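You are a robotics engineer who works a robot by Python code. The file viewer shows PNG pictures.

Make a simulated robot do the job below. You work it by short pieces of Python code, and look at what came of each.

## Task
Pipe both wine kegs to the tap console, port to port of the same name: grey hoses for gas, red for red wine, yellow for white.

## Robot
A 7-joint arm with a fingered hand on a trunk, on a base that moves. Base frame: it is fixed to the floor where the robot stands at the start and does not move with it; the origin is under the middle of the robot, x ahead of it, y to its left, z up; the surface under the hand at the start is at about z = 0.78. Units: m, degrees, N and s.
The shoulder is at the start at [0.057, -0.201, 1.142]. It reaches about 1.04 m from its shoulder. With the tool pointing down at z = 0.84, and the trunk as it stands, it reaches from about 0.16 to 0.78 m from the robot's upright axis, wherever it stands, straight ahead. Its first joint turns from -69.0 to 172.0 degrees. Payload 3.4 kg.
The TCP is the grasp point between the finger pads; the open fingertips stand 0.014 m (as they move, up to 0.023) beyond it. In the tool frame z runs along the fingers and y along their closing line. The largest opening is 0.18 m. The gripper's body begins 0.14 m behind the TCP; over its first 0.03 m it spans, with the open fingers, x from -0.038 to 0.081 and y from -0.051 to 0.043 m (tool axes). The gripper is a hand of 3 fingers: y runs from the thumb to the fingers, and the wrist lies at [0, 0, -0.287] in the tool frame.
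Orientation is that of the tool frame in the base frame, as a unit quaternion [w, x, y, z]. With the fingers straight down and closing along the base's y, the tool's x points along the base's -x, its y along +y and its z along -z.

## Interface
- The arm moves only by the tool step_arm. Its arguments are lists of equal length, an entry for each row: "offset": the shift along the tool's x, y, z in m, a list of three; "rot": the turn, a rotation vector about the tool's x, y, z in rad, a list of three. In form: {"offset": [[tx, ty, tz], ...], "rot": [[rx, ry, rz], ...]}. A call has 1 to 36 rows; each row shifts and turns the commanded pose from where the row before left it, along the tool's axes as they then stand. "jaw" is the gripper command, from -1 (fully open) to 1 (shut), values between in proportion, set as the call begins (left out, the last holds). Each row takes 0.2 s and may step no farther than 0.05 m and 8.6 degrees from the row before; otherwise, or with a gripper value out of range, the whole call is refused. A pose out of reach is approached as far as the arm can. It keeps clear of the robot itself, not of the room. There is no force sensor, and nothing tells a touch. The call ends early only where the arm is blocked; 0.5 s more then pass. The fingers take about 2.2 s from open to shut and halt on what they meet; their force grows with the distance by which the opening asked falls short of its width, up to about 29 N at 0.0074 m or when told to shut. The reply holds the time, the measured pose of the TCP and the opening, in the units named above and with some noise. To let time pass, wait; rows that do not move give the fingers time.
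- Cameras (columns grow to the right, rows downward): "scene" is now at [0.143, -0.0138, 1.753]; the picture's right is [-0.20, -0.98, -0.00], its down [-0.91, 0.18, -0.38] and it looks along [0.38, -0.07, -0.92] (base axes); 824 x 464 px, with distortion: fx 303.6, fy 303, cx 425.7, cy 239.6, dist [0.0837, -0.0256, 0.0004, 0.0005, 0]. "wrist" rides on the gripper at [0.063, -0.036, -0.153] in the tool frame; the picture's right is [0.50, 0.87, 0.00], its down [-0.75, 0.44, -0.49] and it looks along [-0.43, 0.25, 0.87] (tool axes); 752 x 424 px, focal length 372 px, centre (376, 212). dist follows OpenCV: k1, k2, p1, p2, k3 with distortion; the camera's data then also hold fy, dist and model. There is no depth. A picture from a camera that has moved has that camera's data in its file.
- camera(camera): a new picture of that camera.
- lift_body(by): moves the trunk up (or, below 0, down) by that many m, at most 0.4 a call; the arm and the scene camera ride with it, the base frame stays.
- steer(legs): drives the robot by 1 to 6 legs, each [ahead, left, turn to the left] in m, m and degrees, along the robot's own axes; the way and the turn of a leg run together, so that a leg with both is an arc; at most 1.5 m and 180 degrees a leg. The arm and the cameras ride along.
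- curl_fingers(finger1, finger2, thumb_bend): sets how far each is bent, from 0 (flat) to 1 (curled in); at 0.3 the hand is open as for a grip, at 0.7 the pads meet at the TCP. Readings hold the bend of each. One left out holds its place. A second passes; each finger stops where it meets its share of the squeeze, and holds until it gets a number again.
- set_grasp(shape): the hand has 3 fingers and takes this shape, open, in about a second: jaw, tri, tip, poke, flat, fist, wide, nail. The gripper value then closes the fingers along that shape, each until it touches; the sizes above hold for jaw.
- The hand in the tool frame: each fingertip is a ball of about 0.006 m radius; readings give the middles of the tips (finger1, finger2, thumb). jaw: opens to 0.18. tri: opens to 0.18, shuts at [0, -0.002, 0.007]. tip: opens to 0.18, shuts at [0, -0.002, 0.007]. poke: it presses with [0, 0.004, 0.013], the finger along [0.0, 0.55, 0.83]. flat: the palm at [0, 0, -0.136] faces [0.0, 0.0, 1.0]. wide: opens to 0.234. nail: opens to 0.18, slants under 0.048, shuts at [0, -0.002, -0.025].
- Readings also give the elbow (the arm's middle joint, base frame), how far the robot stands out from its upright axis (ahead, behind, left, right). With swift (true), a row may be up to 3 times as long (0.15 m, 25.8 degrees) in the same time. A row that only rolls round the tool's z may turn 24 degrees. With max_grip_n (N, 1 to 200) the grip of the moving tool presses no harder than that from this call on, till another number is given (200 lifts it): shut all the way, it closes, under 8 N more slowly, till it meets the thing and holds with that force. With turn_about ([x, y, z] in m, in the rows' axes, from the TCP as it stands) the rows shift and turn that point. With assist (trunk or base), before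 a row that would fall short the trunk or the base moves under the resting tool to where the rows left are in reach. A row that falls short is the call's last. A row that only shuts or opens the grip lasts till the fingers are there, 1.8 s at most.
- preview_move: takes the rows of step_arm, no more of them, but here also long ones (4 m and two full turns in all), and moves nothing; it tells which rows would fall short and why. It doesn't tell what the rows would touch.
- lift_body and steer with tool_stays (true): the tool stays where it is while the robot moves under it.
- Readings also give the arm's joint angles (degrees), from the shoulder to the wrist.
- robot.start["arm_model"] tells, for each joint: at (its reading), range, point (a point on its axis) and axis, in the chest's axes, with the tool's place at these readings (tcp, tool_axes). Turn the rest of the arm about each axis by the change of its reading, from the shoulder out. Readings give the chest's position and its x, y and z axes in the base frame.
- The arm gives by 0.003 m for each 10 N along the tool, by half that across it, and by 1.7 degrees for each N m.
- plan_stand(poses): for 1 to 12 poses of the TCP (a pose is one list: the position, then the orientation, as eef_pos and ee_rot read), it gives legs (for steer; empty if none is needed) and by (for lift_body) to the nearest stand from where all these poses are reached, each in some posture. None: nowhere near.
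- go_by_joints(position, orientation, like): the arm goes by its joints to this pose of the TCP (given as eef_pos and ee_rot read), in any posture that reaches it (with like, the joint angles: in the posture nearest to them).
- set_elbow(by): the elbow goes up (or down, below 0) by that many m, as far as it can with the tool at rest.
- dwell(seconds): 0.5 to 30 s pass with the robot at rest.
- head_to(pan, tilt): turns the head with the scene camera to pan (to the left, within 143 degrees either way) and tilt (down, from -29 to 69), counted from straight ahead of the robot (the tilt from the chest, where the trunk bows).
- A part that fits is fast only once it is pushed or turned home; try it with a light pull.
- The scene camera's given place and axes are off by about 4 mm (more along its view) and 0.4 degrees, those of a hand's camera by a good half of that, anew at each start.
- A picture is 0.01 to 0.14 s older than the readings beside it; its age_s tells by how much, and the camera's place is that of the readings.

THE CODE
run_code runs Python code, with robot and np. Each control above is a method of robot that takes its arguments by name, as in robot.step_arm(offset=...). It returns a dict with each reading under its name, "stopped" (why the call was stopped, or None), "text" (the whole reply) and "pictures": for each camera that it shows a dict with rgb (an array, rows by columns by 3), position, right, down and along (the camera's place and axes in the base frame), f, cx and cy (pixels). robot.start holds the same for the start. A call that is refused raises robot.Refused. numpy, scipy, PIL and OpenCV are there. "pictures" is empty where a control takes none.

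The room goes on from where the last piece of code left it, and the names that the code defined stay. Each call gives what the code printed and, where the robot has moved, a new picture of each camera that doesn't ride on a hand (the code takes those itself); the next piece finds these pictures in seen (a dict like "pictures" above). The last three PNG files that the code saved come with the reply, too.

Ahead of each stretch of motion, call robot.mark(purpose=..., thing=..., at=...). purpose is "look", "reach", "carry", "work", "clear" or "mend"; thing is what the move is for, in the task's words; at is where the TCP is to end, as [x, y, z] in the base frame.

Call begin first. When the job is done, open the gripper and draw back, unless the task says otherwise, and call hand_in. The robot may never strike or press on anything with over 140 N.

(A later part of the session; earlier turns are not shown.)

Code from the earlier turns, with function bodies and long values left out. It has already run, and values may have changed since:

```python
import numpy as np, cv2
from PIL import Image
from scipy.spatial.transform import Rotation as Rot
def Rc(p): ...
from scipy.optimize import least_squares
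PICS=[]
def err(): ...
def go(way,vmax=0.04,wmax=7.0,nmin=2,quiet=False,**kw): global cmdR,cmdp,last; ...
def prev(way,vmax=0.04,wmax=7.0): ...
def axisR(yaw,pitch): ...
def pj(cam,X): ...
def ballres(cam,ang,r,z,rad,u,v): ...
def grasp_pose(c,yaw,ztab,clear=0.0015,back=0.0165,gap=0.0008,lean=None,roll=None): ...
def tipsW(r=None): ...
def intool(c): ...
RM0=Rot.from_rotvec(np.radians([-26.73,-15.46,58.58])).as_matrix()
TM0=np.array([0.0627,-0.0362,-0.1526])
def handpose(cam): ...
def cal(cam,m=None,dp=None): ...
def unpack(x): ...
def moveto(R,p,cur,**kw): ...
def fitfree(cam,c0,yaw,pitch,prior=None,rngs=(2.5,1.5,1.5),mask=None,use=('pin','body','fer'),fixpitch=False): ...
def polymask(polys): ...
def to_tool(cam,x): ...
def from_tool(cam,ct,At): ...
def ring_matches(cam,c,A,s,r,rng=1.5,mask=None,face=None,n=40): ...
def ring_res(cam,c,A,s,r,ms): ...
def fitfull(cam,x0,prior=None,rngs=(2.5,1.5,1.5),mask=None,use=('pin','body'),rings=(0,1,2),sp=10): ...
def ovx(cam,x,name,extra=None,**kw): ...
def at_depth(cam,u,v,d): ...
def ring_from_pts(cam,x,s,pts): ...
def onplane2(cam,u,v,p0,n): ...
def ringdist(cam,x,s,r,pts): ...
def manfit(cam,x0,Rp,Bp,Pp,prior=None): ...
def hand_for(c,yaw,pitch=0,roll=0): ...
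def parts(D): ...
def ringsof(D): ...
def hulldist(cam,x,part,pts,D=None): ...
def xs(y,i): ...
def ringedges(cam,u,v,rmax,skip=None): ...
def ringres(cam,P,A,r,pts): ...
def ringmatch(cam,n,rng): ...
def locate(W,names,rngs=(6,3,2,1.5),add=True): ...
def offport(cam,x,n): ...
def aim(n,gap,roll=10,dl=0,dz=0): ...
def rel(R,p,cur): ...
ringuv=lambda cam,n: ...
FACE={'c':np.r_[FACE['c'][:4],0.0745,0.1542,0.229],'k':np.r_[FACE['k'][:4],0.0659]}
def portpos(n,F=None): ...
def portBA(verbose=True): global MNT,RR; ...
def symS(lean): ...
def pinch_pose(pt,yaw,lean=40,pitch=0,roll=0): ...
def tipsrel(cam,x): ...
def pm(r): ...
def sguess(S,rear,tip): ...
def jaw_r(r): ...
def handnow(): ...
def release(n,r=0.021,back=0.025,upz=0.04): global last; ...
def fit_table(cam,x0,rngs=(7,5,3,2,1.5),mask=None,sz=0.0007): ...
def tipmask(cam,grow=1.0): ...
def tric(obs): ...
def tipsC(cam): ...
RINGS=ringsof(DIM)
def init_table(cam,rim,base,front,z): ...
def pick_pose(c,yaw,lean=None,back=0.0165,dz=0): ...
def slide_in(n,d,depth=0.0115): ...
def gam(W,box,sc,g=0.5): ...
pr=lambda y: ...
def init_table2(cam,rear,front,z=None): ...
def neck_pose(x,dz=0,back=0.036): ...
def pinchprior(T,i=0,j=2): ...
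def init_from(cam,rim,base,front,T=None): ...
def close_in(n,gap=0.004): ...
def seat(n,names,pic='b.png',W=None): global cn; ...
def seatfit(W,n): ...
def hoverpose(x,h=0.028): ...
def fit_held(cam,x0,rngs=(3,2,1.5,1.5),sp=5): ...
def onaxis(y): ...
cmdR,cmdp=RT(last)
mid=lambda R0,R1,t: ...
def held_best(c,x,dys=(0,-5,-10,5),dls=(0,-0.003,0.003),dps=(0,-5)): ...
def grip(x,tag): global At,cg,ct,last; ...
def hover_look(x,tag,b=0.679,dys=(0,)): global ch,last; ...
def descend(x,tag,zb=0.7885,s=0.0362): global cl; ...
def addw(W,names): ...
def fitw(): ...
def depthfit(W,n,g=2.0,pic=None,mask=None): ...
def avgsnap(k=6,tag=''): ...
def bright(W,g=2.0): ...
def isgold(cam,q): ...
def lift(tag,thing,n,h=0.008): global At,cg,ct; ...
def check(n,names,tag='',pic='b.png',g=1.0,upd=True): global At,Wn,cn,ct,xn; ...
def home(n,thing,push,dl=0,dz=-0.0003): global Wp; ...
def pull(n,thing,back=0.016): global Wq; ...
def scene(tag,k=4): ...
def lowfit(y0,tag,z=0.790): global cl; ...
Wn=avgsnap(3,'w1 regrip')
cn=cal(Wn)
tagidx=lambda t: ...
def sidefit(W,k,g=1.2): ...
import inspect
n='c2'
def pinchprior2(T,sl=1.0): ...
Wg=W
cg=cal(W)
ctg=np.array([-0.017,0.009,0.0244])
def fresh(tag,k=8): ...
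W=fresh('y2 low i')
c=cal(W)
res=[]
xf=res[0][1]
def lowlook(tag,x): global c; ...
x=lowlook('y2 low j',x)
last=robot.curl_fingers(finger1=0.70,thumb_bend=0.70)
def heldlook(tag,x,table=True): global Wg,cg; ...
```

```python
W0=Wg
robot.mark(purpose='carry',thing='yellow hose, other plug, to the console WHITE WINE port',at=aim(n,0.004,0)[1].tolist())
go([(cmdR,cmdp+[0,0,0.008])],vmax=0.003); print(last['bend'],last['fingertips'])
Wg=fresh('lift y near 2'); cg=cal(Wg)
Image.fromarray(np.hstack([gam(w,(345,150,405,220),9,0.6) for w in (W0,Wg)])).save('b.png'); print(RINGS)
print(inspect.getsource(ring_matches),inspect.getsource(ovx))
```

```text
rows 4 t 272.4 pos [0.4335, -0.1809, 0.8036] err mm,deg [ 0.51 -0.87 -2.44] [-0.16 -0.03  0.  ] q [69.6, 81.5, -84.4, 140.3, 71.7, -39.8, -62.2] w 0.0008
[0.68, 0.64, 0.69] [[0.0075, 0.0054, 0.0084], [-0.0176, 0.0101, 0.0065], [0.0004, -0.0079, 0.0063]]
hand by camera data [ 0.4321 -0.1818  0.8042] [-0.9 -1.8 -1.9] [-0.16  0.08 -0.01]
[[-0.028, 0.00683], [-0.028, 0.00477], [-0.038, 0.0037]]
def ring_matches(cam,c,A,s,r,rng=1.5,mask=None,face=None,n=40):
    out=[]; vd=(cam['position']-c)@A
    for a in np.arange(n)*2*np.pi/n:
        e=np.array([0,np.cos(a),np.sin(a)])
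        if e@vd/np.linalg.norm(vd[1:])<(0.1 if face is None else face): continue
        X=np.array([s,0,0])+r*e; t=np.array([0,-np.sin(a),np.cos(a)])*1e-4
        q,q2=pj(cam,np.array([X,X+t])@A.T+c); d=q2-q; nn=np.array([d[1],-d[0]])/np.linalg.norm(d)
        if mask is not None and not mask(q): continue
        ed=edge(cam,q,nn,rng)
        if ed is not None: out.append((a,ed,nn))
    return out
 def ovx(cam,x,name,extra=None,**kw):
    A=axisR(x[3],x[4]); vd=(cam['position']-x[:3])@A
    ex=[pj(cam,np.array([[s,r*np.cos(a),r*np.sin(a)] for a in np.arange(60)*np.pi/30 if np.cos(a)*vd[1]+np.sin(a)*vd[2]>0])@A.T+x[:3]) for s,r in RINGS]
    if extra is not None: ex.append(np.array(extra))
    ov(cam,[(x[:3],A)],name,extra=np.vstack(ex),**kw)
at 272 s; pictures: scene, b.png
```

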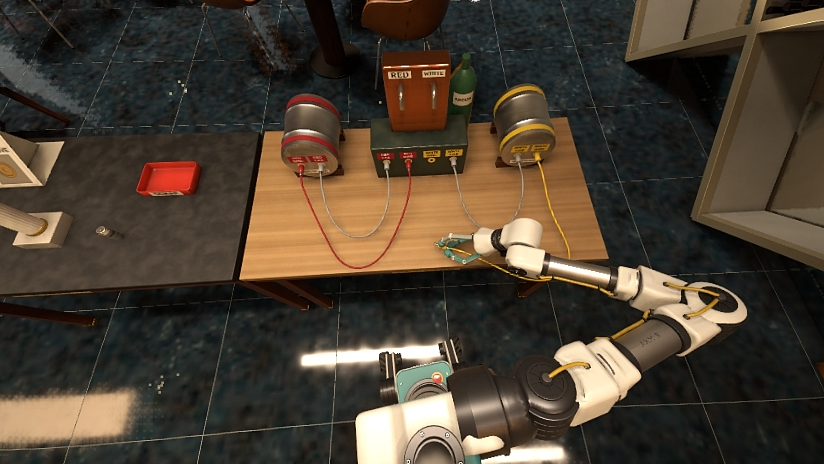

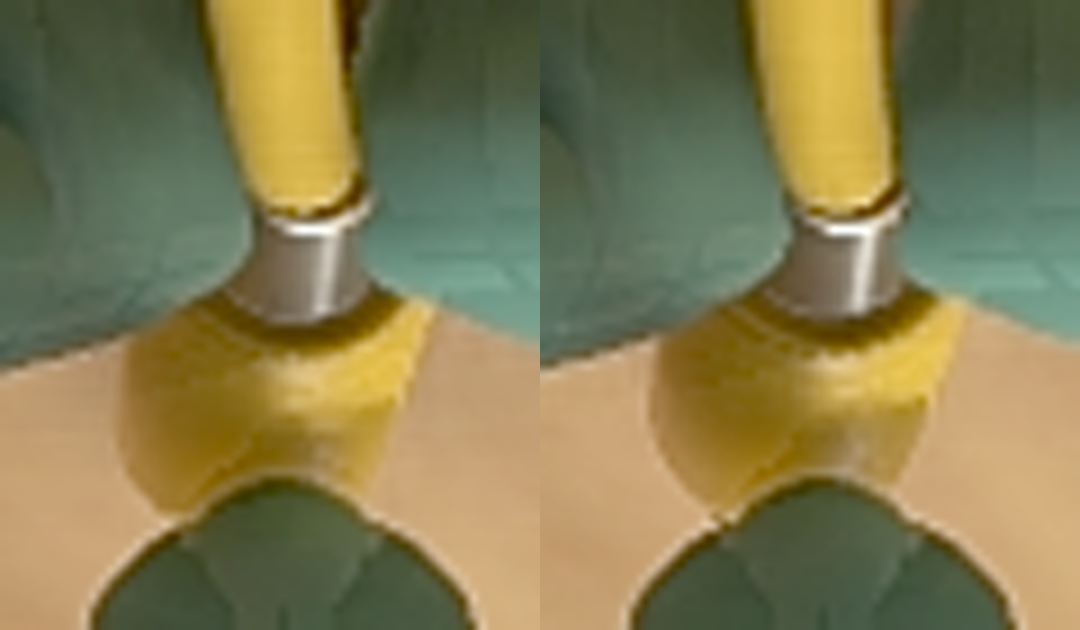

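```python
PX=35.0
def pinchprior2(T,sl=1.0):
    def pr(y):
        B=(T-y[:3])@axisR(y[3],y[4])*1000; m=(B[0]+B[2])/2
        return [m[1]/sl,(m[2]+1)/1.5,(B[0,0]-B[2,0])/4.0,(m[0]+PX)/2.0]
    return pr
def ringtop(cam,y,k):
    s,r=RINGS[k]; a=np.linspace(0,2*np.pi,120); uv=pj(cam,np.c_[np.full(120,s),r*np.cos(a),r*np.sin(a)]@axisR(y[3],y[4]).T+y[:3]); return uv[np.argmax(uv[:,1])]
T=tipsC(cg); m=(T[0]+T[2])/2; pp=pinchprior2(T); res=[]
pr=lambda y: list(pp(y))+[(ringtop(cg,y,2)[1]-174.2)/0.3,(ringtop(cg,y,1)[1]-185.0)/0.3]
for dy in(-2,-5,-8):
  for dp in(2,0,-2,-4):
    x0=np.r_[m+axisR(61+dy,dp)[:,0]*0.035+[0,0,0.001],61+dy,dp]
    x0=least_squares(lambda y:np.r_[pr(np.r_[y,x0[3:]])],x0[:3],x_scale=0.001).x; x0=np.r_[x0,61+dy,dp]
    xf=fitfull(cg,x0,prior=pr,rngs=(3,2,1.5,1.5),mask=tipmask(cg),sp=5); res.append((xf[2]*(1-xf[3]),xf))
res.sort(key=lambda r:-r[0])
for sc,xf in res[:6]: print(round(sc,1),xf[0].round(4),xf[2],round(xf[3],2),tipsrel(cg,xf[0]).tolist())
xh=res[0][1][0]; ovx(cg,xh,'a.png',pad=20,sc=11); ct,At=to_tool(cg,xh)
print(portpos('c2'), FACE['c'])
S=scene('y2 lifted')
```

```text
36.4 [ 0.4512 -0.1511  0.7949 55.8279 -3.287 ] 58 0.37 [[-34.5, 7.1, -1.6], [-17.4, 0.5, 16.3], [-34.7, -8.0, -0.3]]
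35.8 [ 0.4511 -0.1512  0.7949 55.7598 -3.2928] 57 0.37 [[-34.4, 7.1, -1.6], [-17.4, 0.5, 16.3], [-34.7, -8.1, -0.3]]
35.4 [ 0.4511 -0.1511  0.7949 55.8358 -3.3067] 58 0.39 [[-34.4, 7.1, -1.6], [-17.4, 0.5, 16.3], [-34.7, -8.0, -0.3]]
35.2 [ 0.4512 -0.1511  0.7949 55.824  -3.294 ] 58 0.39 [[-34.5, 7.1, -1.6], [-17.4, 0.5, 16.3], [-34.7, -8.0, -0.3]]
34.7 [ 0.4513 -0.1509  0.7948 55.5874 -3.2657] 58 0.4 [[-34.7, 7.0, -1.5], [-17.7, 0.4, 16.4], [-34.9, -8.2, -0.2]]
34.7 [ 0.4512 -0.151   0.7949 55.8678 -3.2565] 58 0.4 [[-34.5, 7.2, -1.5], [-17.5, 0.5, 16.3], [-34.8, -8.0, -0.3]]
(array([ 0.7346, -0.1844,  0.876 ]), array([[ 0.9892,  0.1467,  0.    ],
       [-0.1467,  0.9892, -0.    ],
       [-0.    ,  0.    ,  1.    ]])) [ 0.7573 -0.0314  0.876  -8.4385  0.0748  0.1546  0.2292]
at 272 s; pictures: a.png
```

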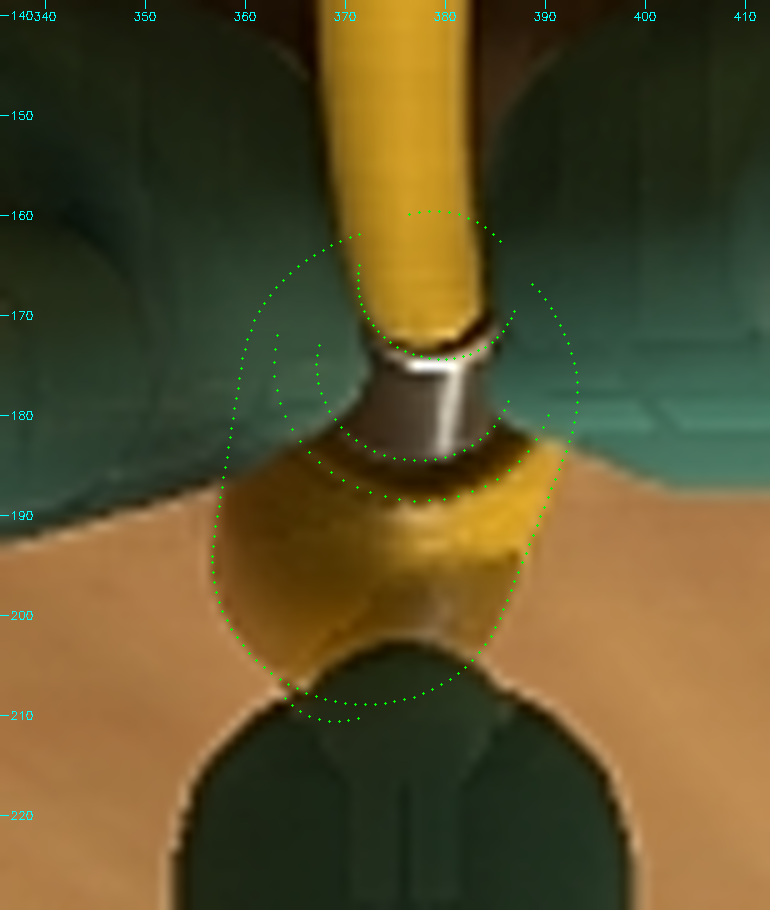

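```python
cur=(cg['R'],cg['p']); P,A=portpos(n)
way=[rel(*hand_for([0.49,-0.150,0.840],52,-2),cur),rel(*hand_for([0.56,-0.152,0.878],36,-1),cur),rel(*hand_for([0.63,-0.163,0.888],10,0),cur),rel(*aim(n,0.035,0,dz=0.002),cur),rel(*aim(n,0.015,0),cur)]
for R,p in way:
    w=p-0.287*R[:,2]; print(p.round(3),w.round(3),np.linalg.norm(w-[0.01,-0.216,1.14]).round(3))
print(prev(way,0.03,6))
Image.fromarray(gam(S,(340,110,640,310),4,0.8)).save('a.png')
```

```text
[ 0.47  -0.178  0.85 ] [ 0.369 -0.338  1.066] 0.386
[ 0.532 -0.173  0.888] [ 0.388 -0.301  1.1  ] 0.389
[ 0.595 -0.169  0.897] [ 0.406 -0.222  1.106] 0.397
[ 0.647 -0.171  0.887] [ 0.45  -0.161  1.096] 0.446
[ 0.666 -0.174  0.885] [ 0.47  -0.164  1.094] 0.465
('every row is in reach\nfingertips at the last pose, as now bent (base frame): [[0.67, -0.166, 0.876], [0.686, -0.176, 0.893], [0.668, -0.182, 0.876]]', 15)
at 272 s; pictures: scene, a.png
```

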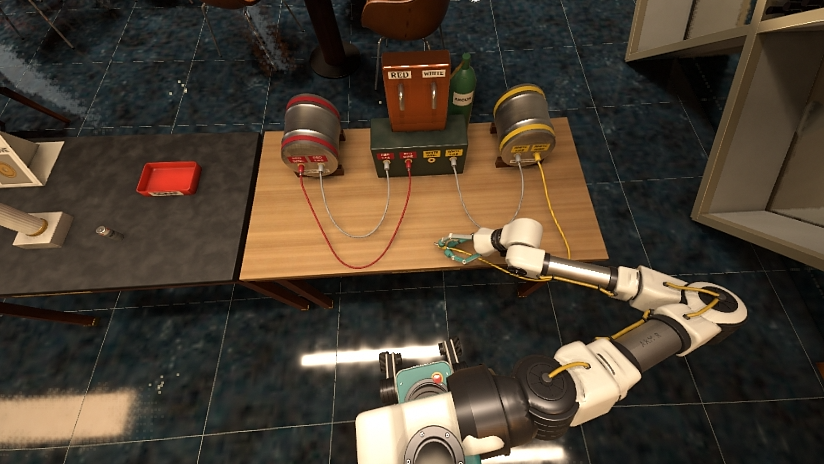

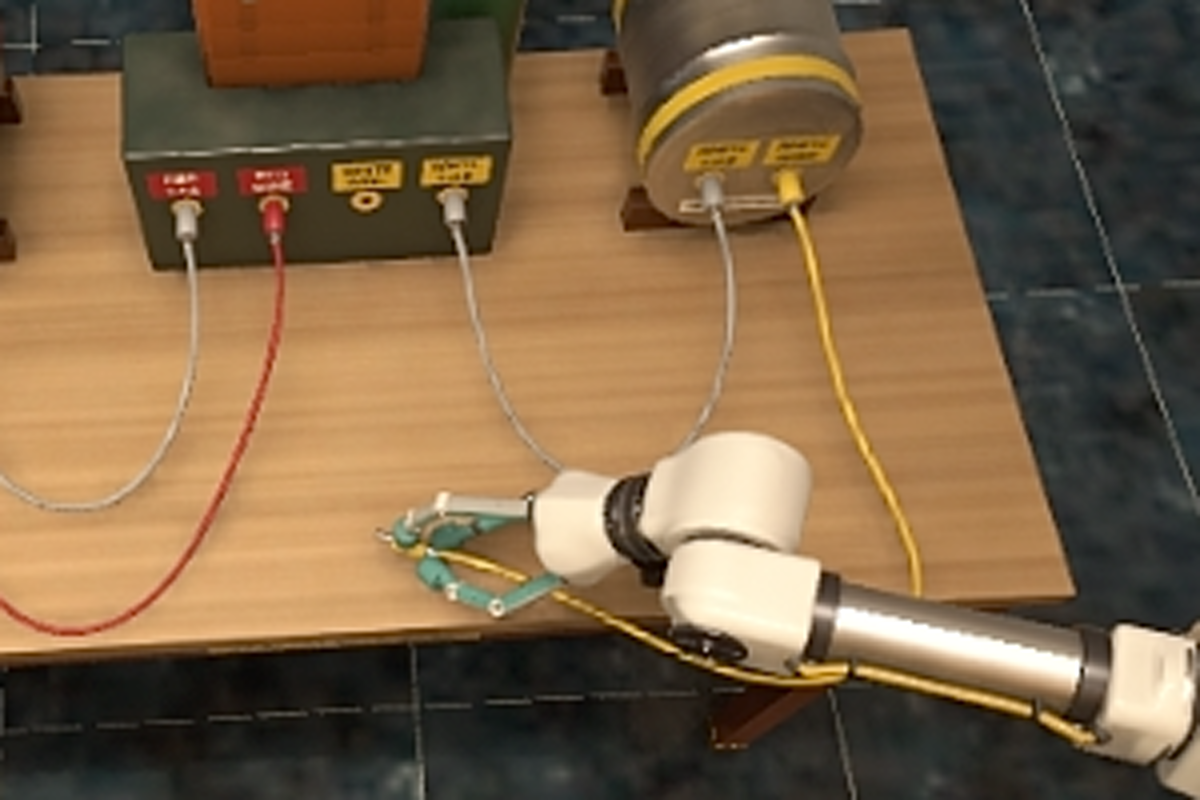

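```python
go(way,vmax=0.022,wmax=4.5); print(last['bend'],last['fingertips'])
d=check(n,['c1','c2','c3'],g=1.3)
Image.fromarray(Wn['rgb']).save('c.png')
```

```text
rows 20 t 276.8 pos [0.6656, -0.1761, 0.8839] err mm,deg [-0.87 -2.25 -1.16] [ 0.03 -0.   -0.01] q [76.3, 46.2, -80.1, 120.0, 32.7, -81.8, 16.7] w 0.0005
[0.68, 0.64, 0.69] [[0.0075, 0.0054, 0.0084], [-0.0176, 0.0101, 0.0065], [0.0004, -0.0079, 0.0063]]
rings {'c1': 28, 'c2': 13, 'c3': 15} dp [ 0.6   0.69 -0.36 -0.8   0.13  0.25] res 0.24
n 56 res 0.41 [[-33.0, 7.4, -2.1], [-15.7, 0.2, 15.4], [-33.7, -7.7, -0.8]] changed by [1.8 1.6]
old grip: tip from port (in, left, up) mm [-15.    0.7  -0. ] yaw,pitch off 0.1 0.2
new fit:  tip from port (in, left, up) mm [-16.3   2.    1.9] yaw,pitch off 1.8 1.8
at 277 s; pictures: scene, b.png, a.png, c.png
```

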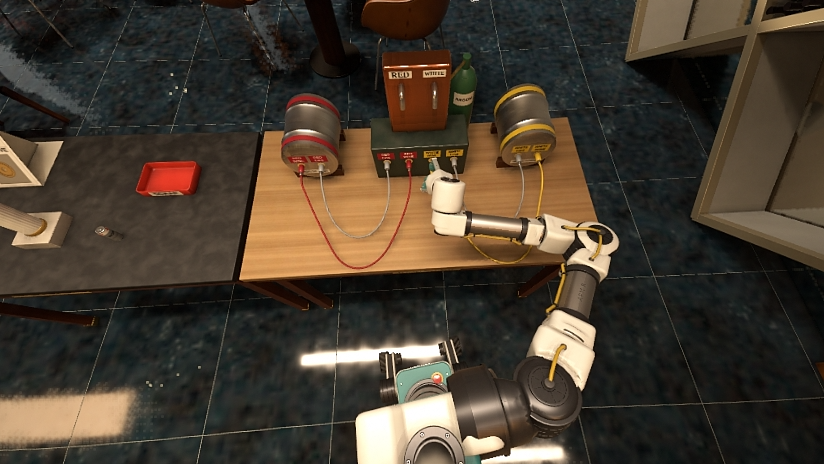

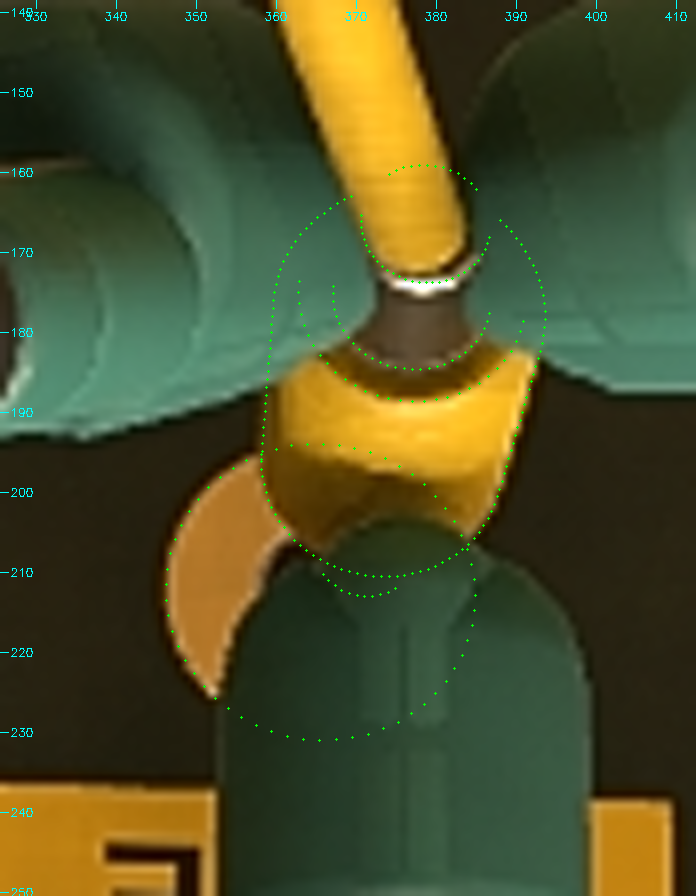

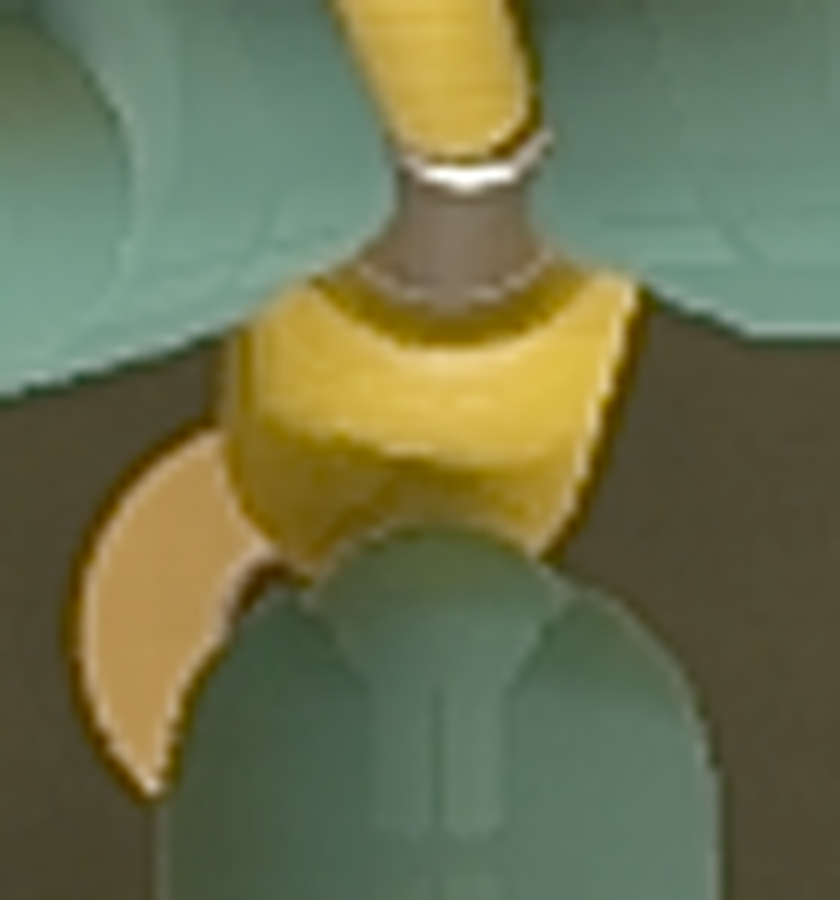

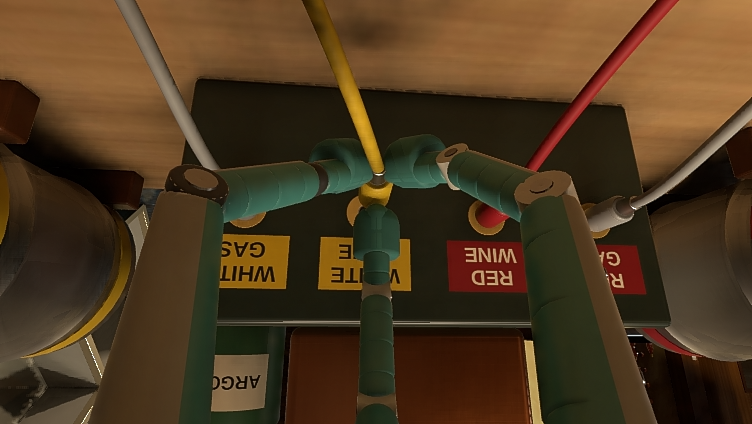

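```python
cur=(cn['R'],cn['p']); tg=rel(*aim(n,0.004,0,dl=0.0002,dz=0.0003),cur)
print((tg[1]-cmdp)@A*1000,np.degrees(Rot.from_matrix(tg[0]@cmdR.T).as_rotvec())@A)
go([tg],vmax=0.005); print(last['bend'],last['fingertips'])
d=check(n,['c1','c2','c3'],g=1.3,upd=False)
```

```text
[12.4549 -0.1224  0.0754] [-0.0288  1.8006 -1.8336]
rows 4 t 278.0 pos [0.6781, -0.1774, 0.8833] err mm,deg [-0.67 -1.6  -1.83] [ 0.12 -0.1   0.02] q [78.3, 44.6, -80.4, 116.6, 35.9, -81.9, 16.7] w 0.0005
[0.68, 0.64, 0.69] [[0.0075, 0.0054, 0.0084], [-0.0176, 0.0101, 0.0065], [0.0004, -0.0079, 0.0063]]
rings {'c1': 21, 'c2': 15, 'c3': 14} dp [ 0.6   0.98 -0.59 -0.62  0.13  0.3 ] res 0.3
n 57 res 0.39 [[-32.9, 7.4, -2.0], [-15.5, 0.1, 15.3], [-33.6, -7.8, -0.8]] changed by [0.2 0.1]
old grip: tip from port (in, left, up) mm [-3.3  0.6  0.3] yaw,pitch off 0.0 0.0
new fit:  tip from port (in, left, up) mm [-3.4  0.8  0.3] yaw,pitch off 0.2 0.1
at 278 s; pictures: scene, b.png, a.png
```

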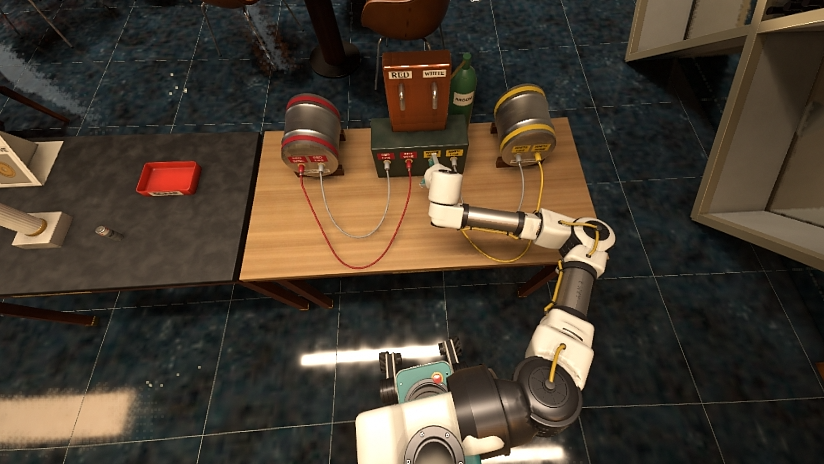

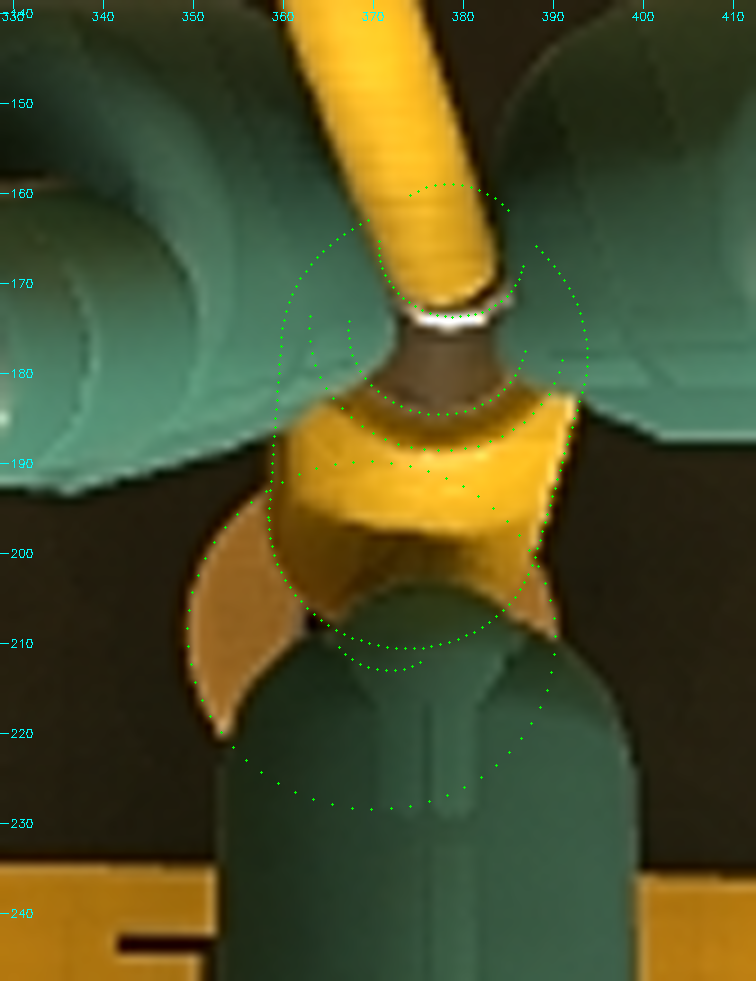

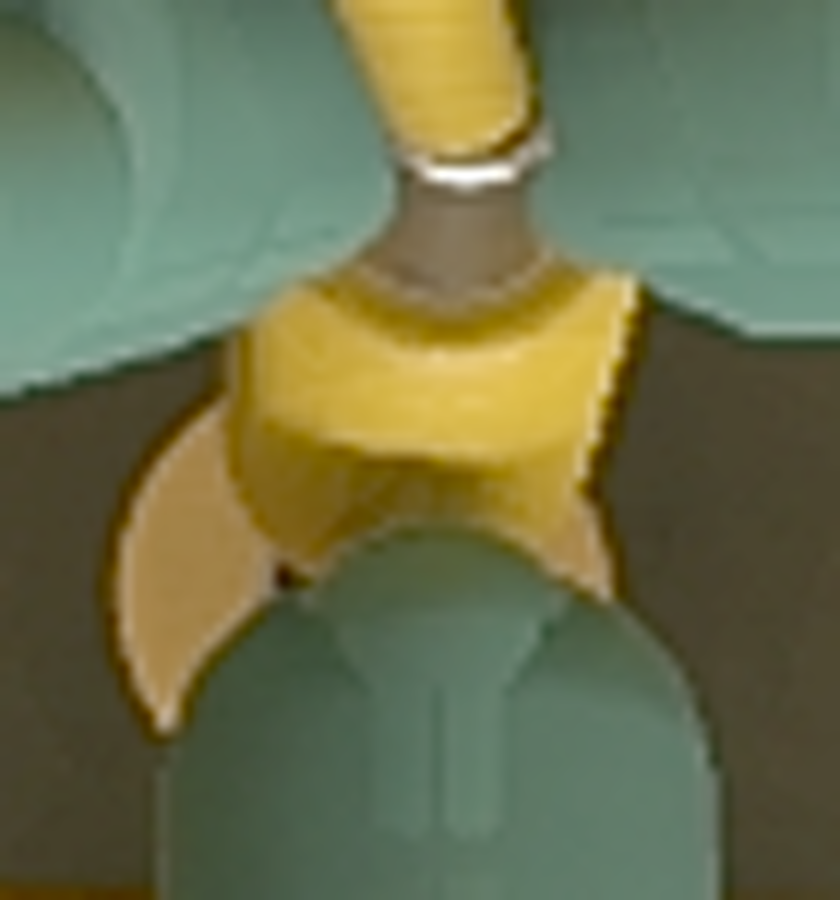

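```python
slide_in(n,d,depth=0.013); print(last['bend'],last['fingertips'],'lag',(err()[0]@A).round(1))
d=check(n,['c1','c2','c3'],g=1.3,upd=False)
```

```text
rows 7 t 279.8 pos [0.694, -0.1783, 0.8817] err mm,deg [-0.87  0.79 -3.04] [0.34 0.08 0.25] q [78.5, 43.7, -80.1, 113.6, 36.6, -80.5, 15.1] w 0.0006
[0.69, 0.64, 0.69] [[0.0083, 0.0048, 0.008], [-0.0176, 0.0101, 0.0065], [-0.0001, -0.0097, 0.0067]] lag [-1.   0.7 -3. ]
rings {'c1': 15, 'c2': 19} dp [-0.08 -0.41  0.24  0.2  -0.02 -0.1 ] res 0.29
n 66 res 0.36 [[-35.8, 7.5, -1.2], [-17.1, 0.4, 16.1], [-35.4, -9.3, -0.2]] changed by [-0.1  1.3]
old grip: tip from port (in, left, up) mm [11.3  0.6 -0.7] yaw,pitch off 0.1 -0.2
new fit:  tip from port (in, left, up) mm [13.1  0.3 -0.7] yaw,pitch off 0.0 1.2
at 280 s; pictures: scene, b.png, a.png
```

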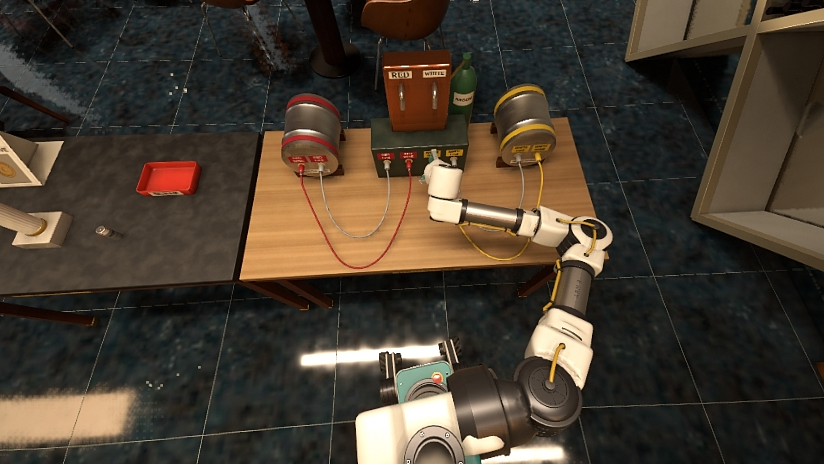

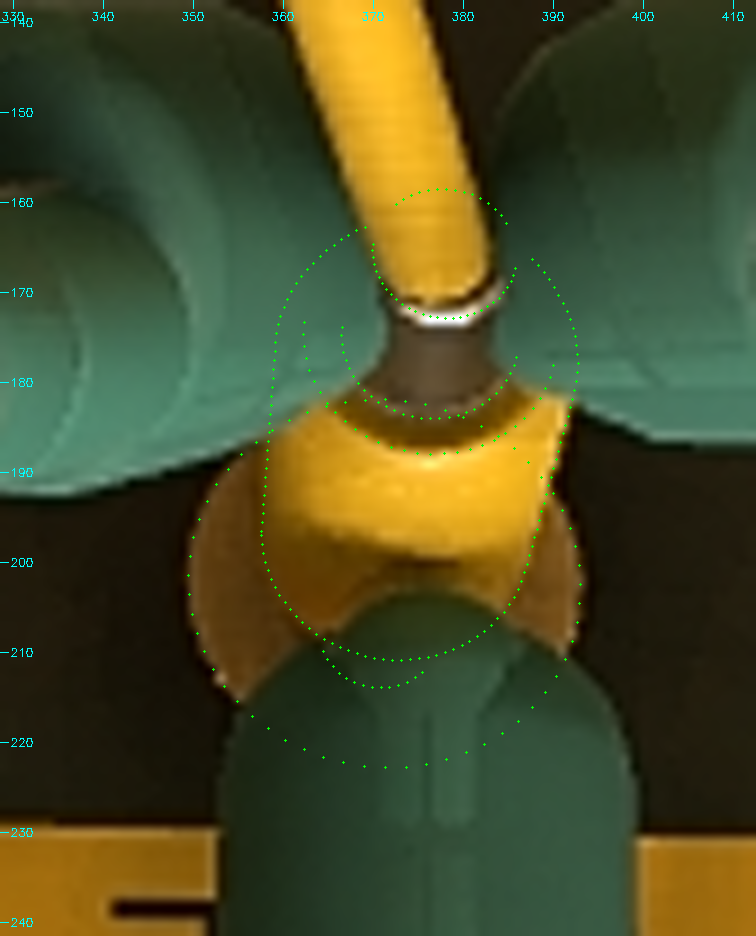

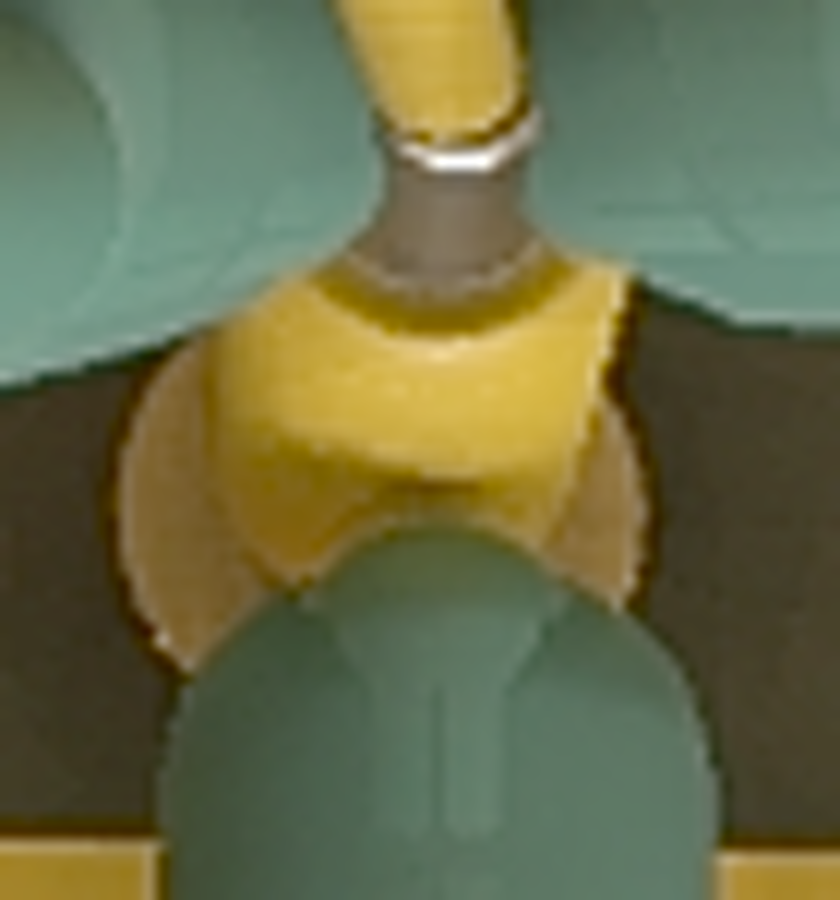

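```python
thing='yellow hose plug in the console WHITE WINE port'
home(n,thing,0.0145,dl=0,dz=0.0)
Image.fromarray(gam(Wp,(335,145,415,230),10,0.55)).save('a.png')
```

```text
rows 7 t 281.7 pos [0.7024, -0.1816, 0.882] err mm,deg [-6.81 -0.38 -2.74] [0.06 0.56 0.05] q [78.8, 42.9, -79.9, 111.2, 37.5, -79.8, 13.6] w 0.0017
TCP [-32.3  -2.    6. ] lag [-6.7 -1.4 -2.7] [0.68, 0.64, 0.7] [[0.0084, 0.0074, 0.0082], [-0.0176, 0.0101, 0.0065], [-0.0001, -0.0065, 0.0079]]
rings {'c2': 17} dp [-0.01 -0.27 -0.37 -0.    0.01 -0.01] res 0.19
c2 home c2 [(np.float64(17.8), np.float64(-1.7), np.float64(-0.1), 59, np.float64(0.48)), (np.float64(18.0), np.float64(-1.6), np.float64(0.1), 56, np.float64(0.47)), (np.float64(18.0), np.float64(-1.6), np.float64(0.1), 58, np.float64(0.49))]
at 282 s; pictures: scene, b.png, a.png
```

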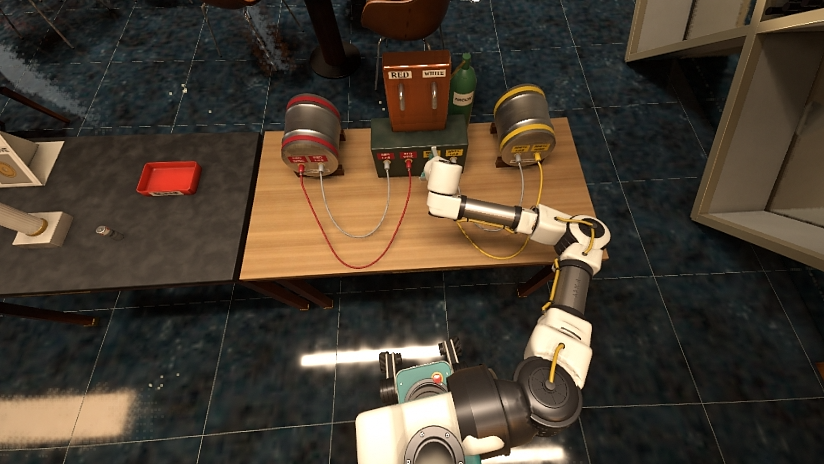

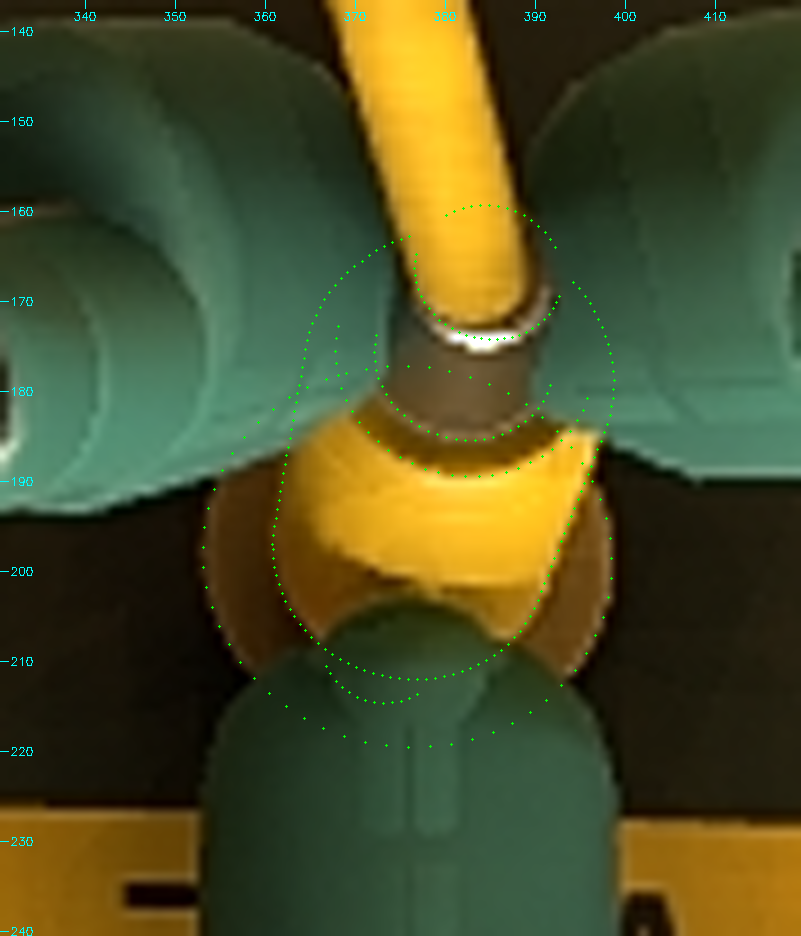

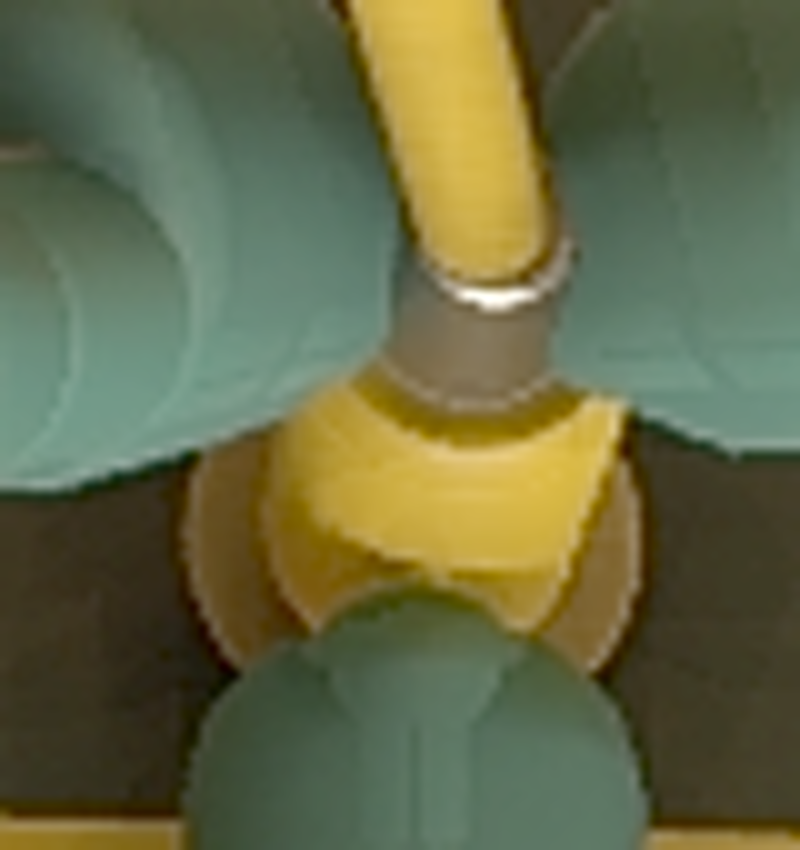

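```python
pull(n,thing,0.0155)
```

```text
rows 6 t 283.3 pos [0.6974, -0.1821, 0.8817] err mm,deg [ 3.52 -3.16 -3.04] [-0.   -0.02 -0.26] q [78.2, 43.4, -79.9, 113.3, 35.9, -80.9, 15.1] w 0.0002
TCP [-37.2  -3.2   5.7] lag [ 3.9 -2.6 -3. ] [0.68, 0.63, 0.7] [[0.0047, 0.0108, 0.0072], [-0.0186, 0.0108, 0.0077], [-0.0006, -0.0024, 0.0066]]
rings {'c2': 11} dp [-0.05  0.19 -0.86  0.    0.03  0.  ] res 0.19
c2 pull c2 [(np.float64(17.2), np.float64(-3.4), np.float64(-1.9), 29, np.float64(0.32)), (np.float64(17.1), np.float64(-2.8), np.float64(-2.5), 40, np.float64(0.53)), (np.float64(17.4), np.float64(-4.7), np.float64(0.3), 26, np.float64(0.43))]
at 283 s; pictures: scene, b.png, a.png
```

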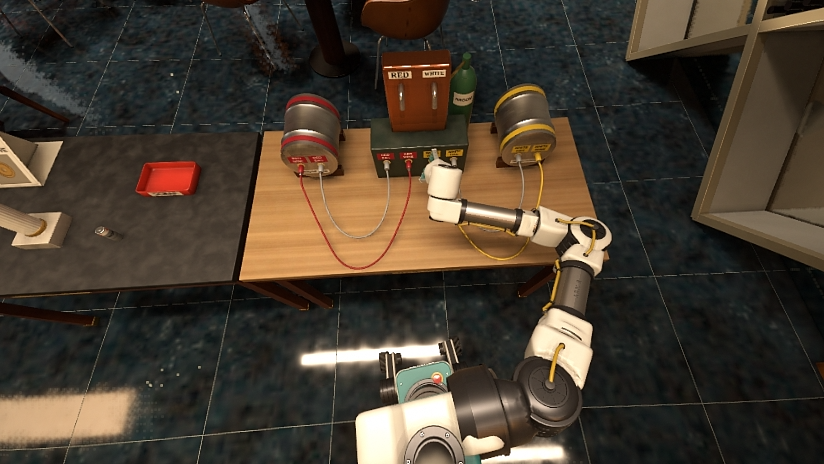

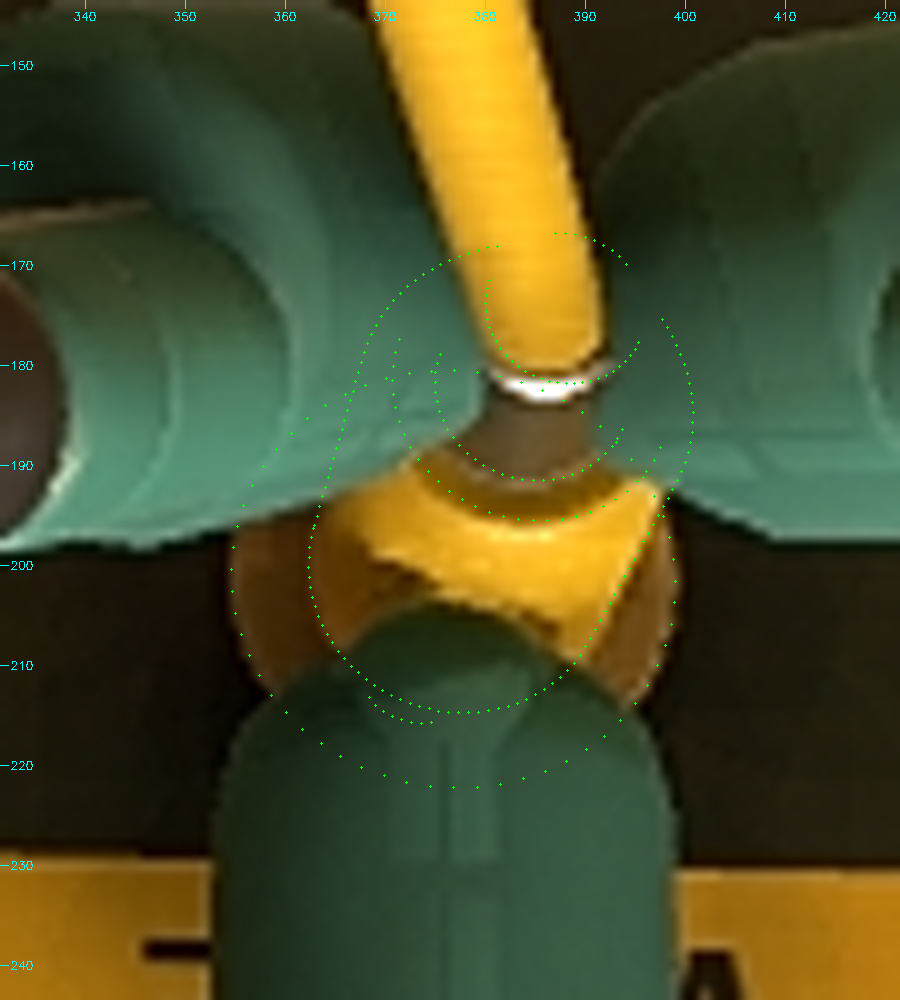

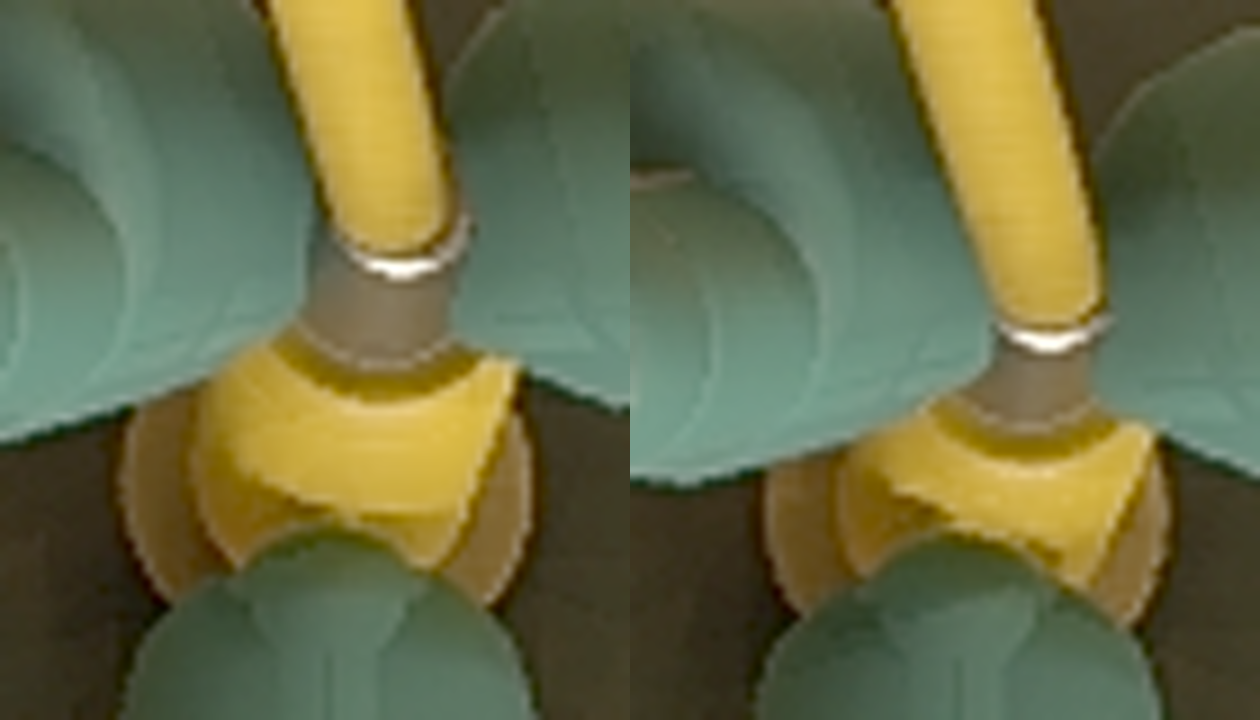

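```python
release(n,r=0.0205,back=0.025,upz=0.045)
W=avgsnap(4,'c2 released'); locate(W,['c1','c2','c3'],add=False); depthfit(W,n,1.3,pic='b.png')
Image.fromarray(gam(W,(0,0,752,424),2,0.7)).save('a.png')
```

```text
None 284.7 (array([-0.4512, -0.4238, -1.8372]), array([ 0.122 , -0.0966,  0.0212])) [[0.0184, 0.0109, 0.0076], [-0.0176, 0.0098, 0.0072], [-0.0003, -0.0213, 0.0073]]
rings {'c2': 37, 'c3': 8} dp [ 0.39  0.56 -0.63  0.08  0.01  0.05] res 0.31
rings {'c2': 37} dp [-0.06  0.57 -0.41  0.03  0.02  0.02] res 0.33
c2 released c2 [(np.float64(16.6), np.float64(-0.1), np.float64(0.3), 125, np.float64(0.45)), (np.float64(16.5), np.float64(-0.1), np.float64(0.2), 125, np.float64(0.48)), (np.float64(16.6), np.float64(-0.1), np.float64(0.4), 121, np.float64(0.47))]
at 285 s; pictures: scene, b.png, a.png
```

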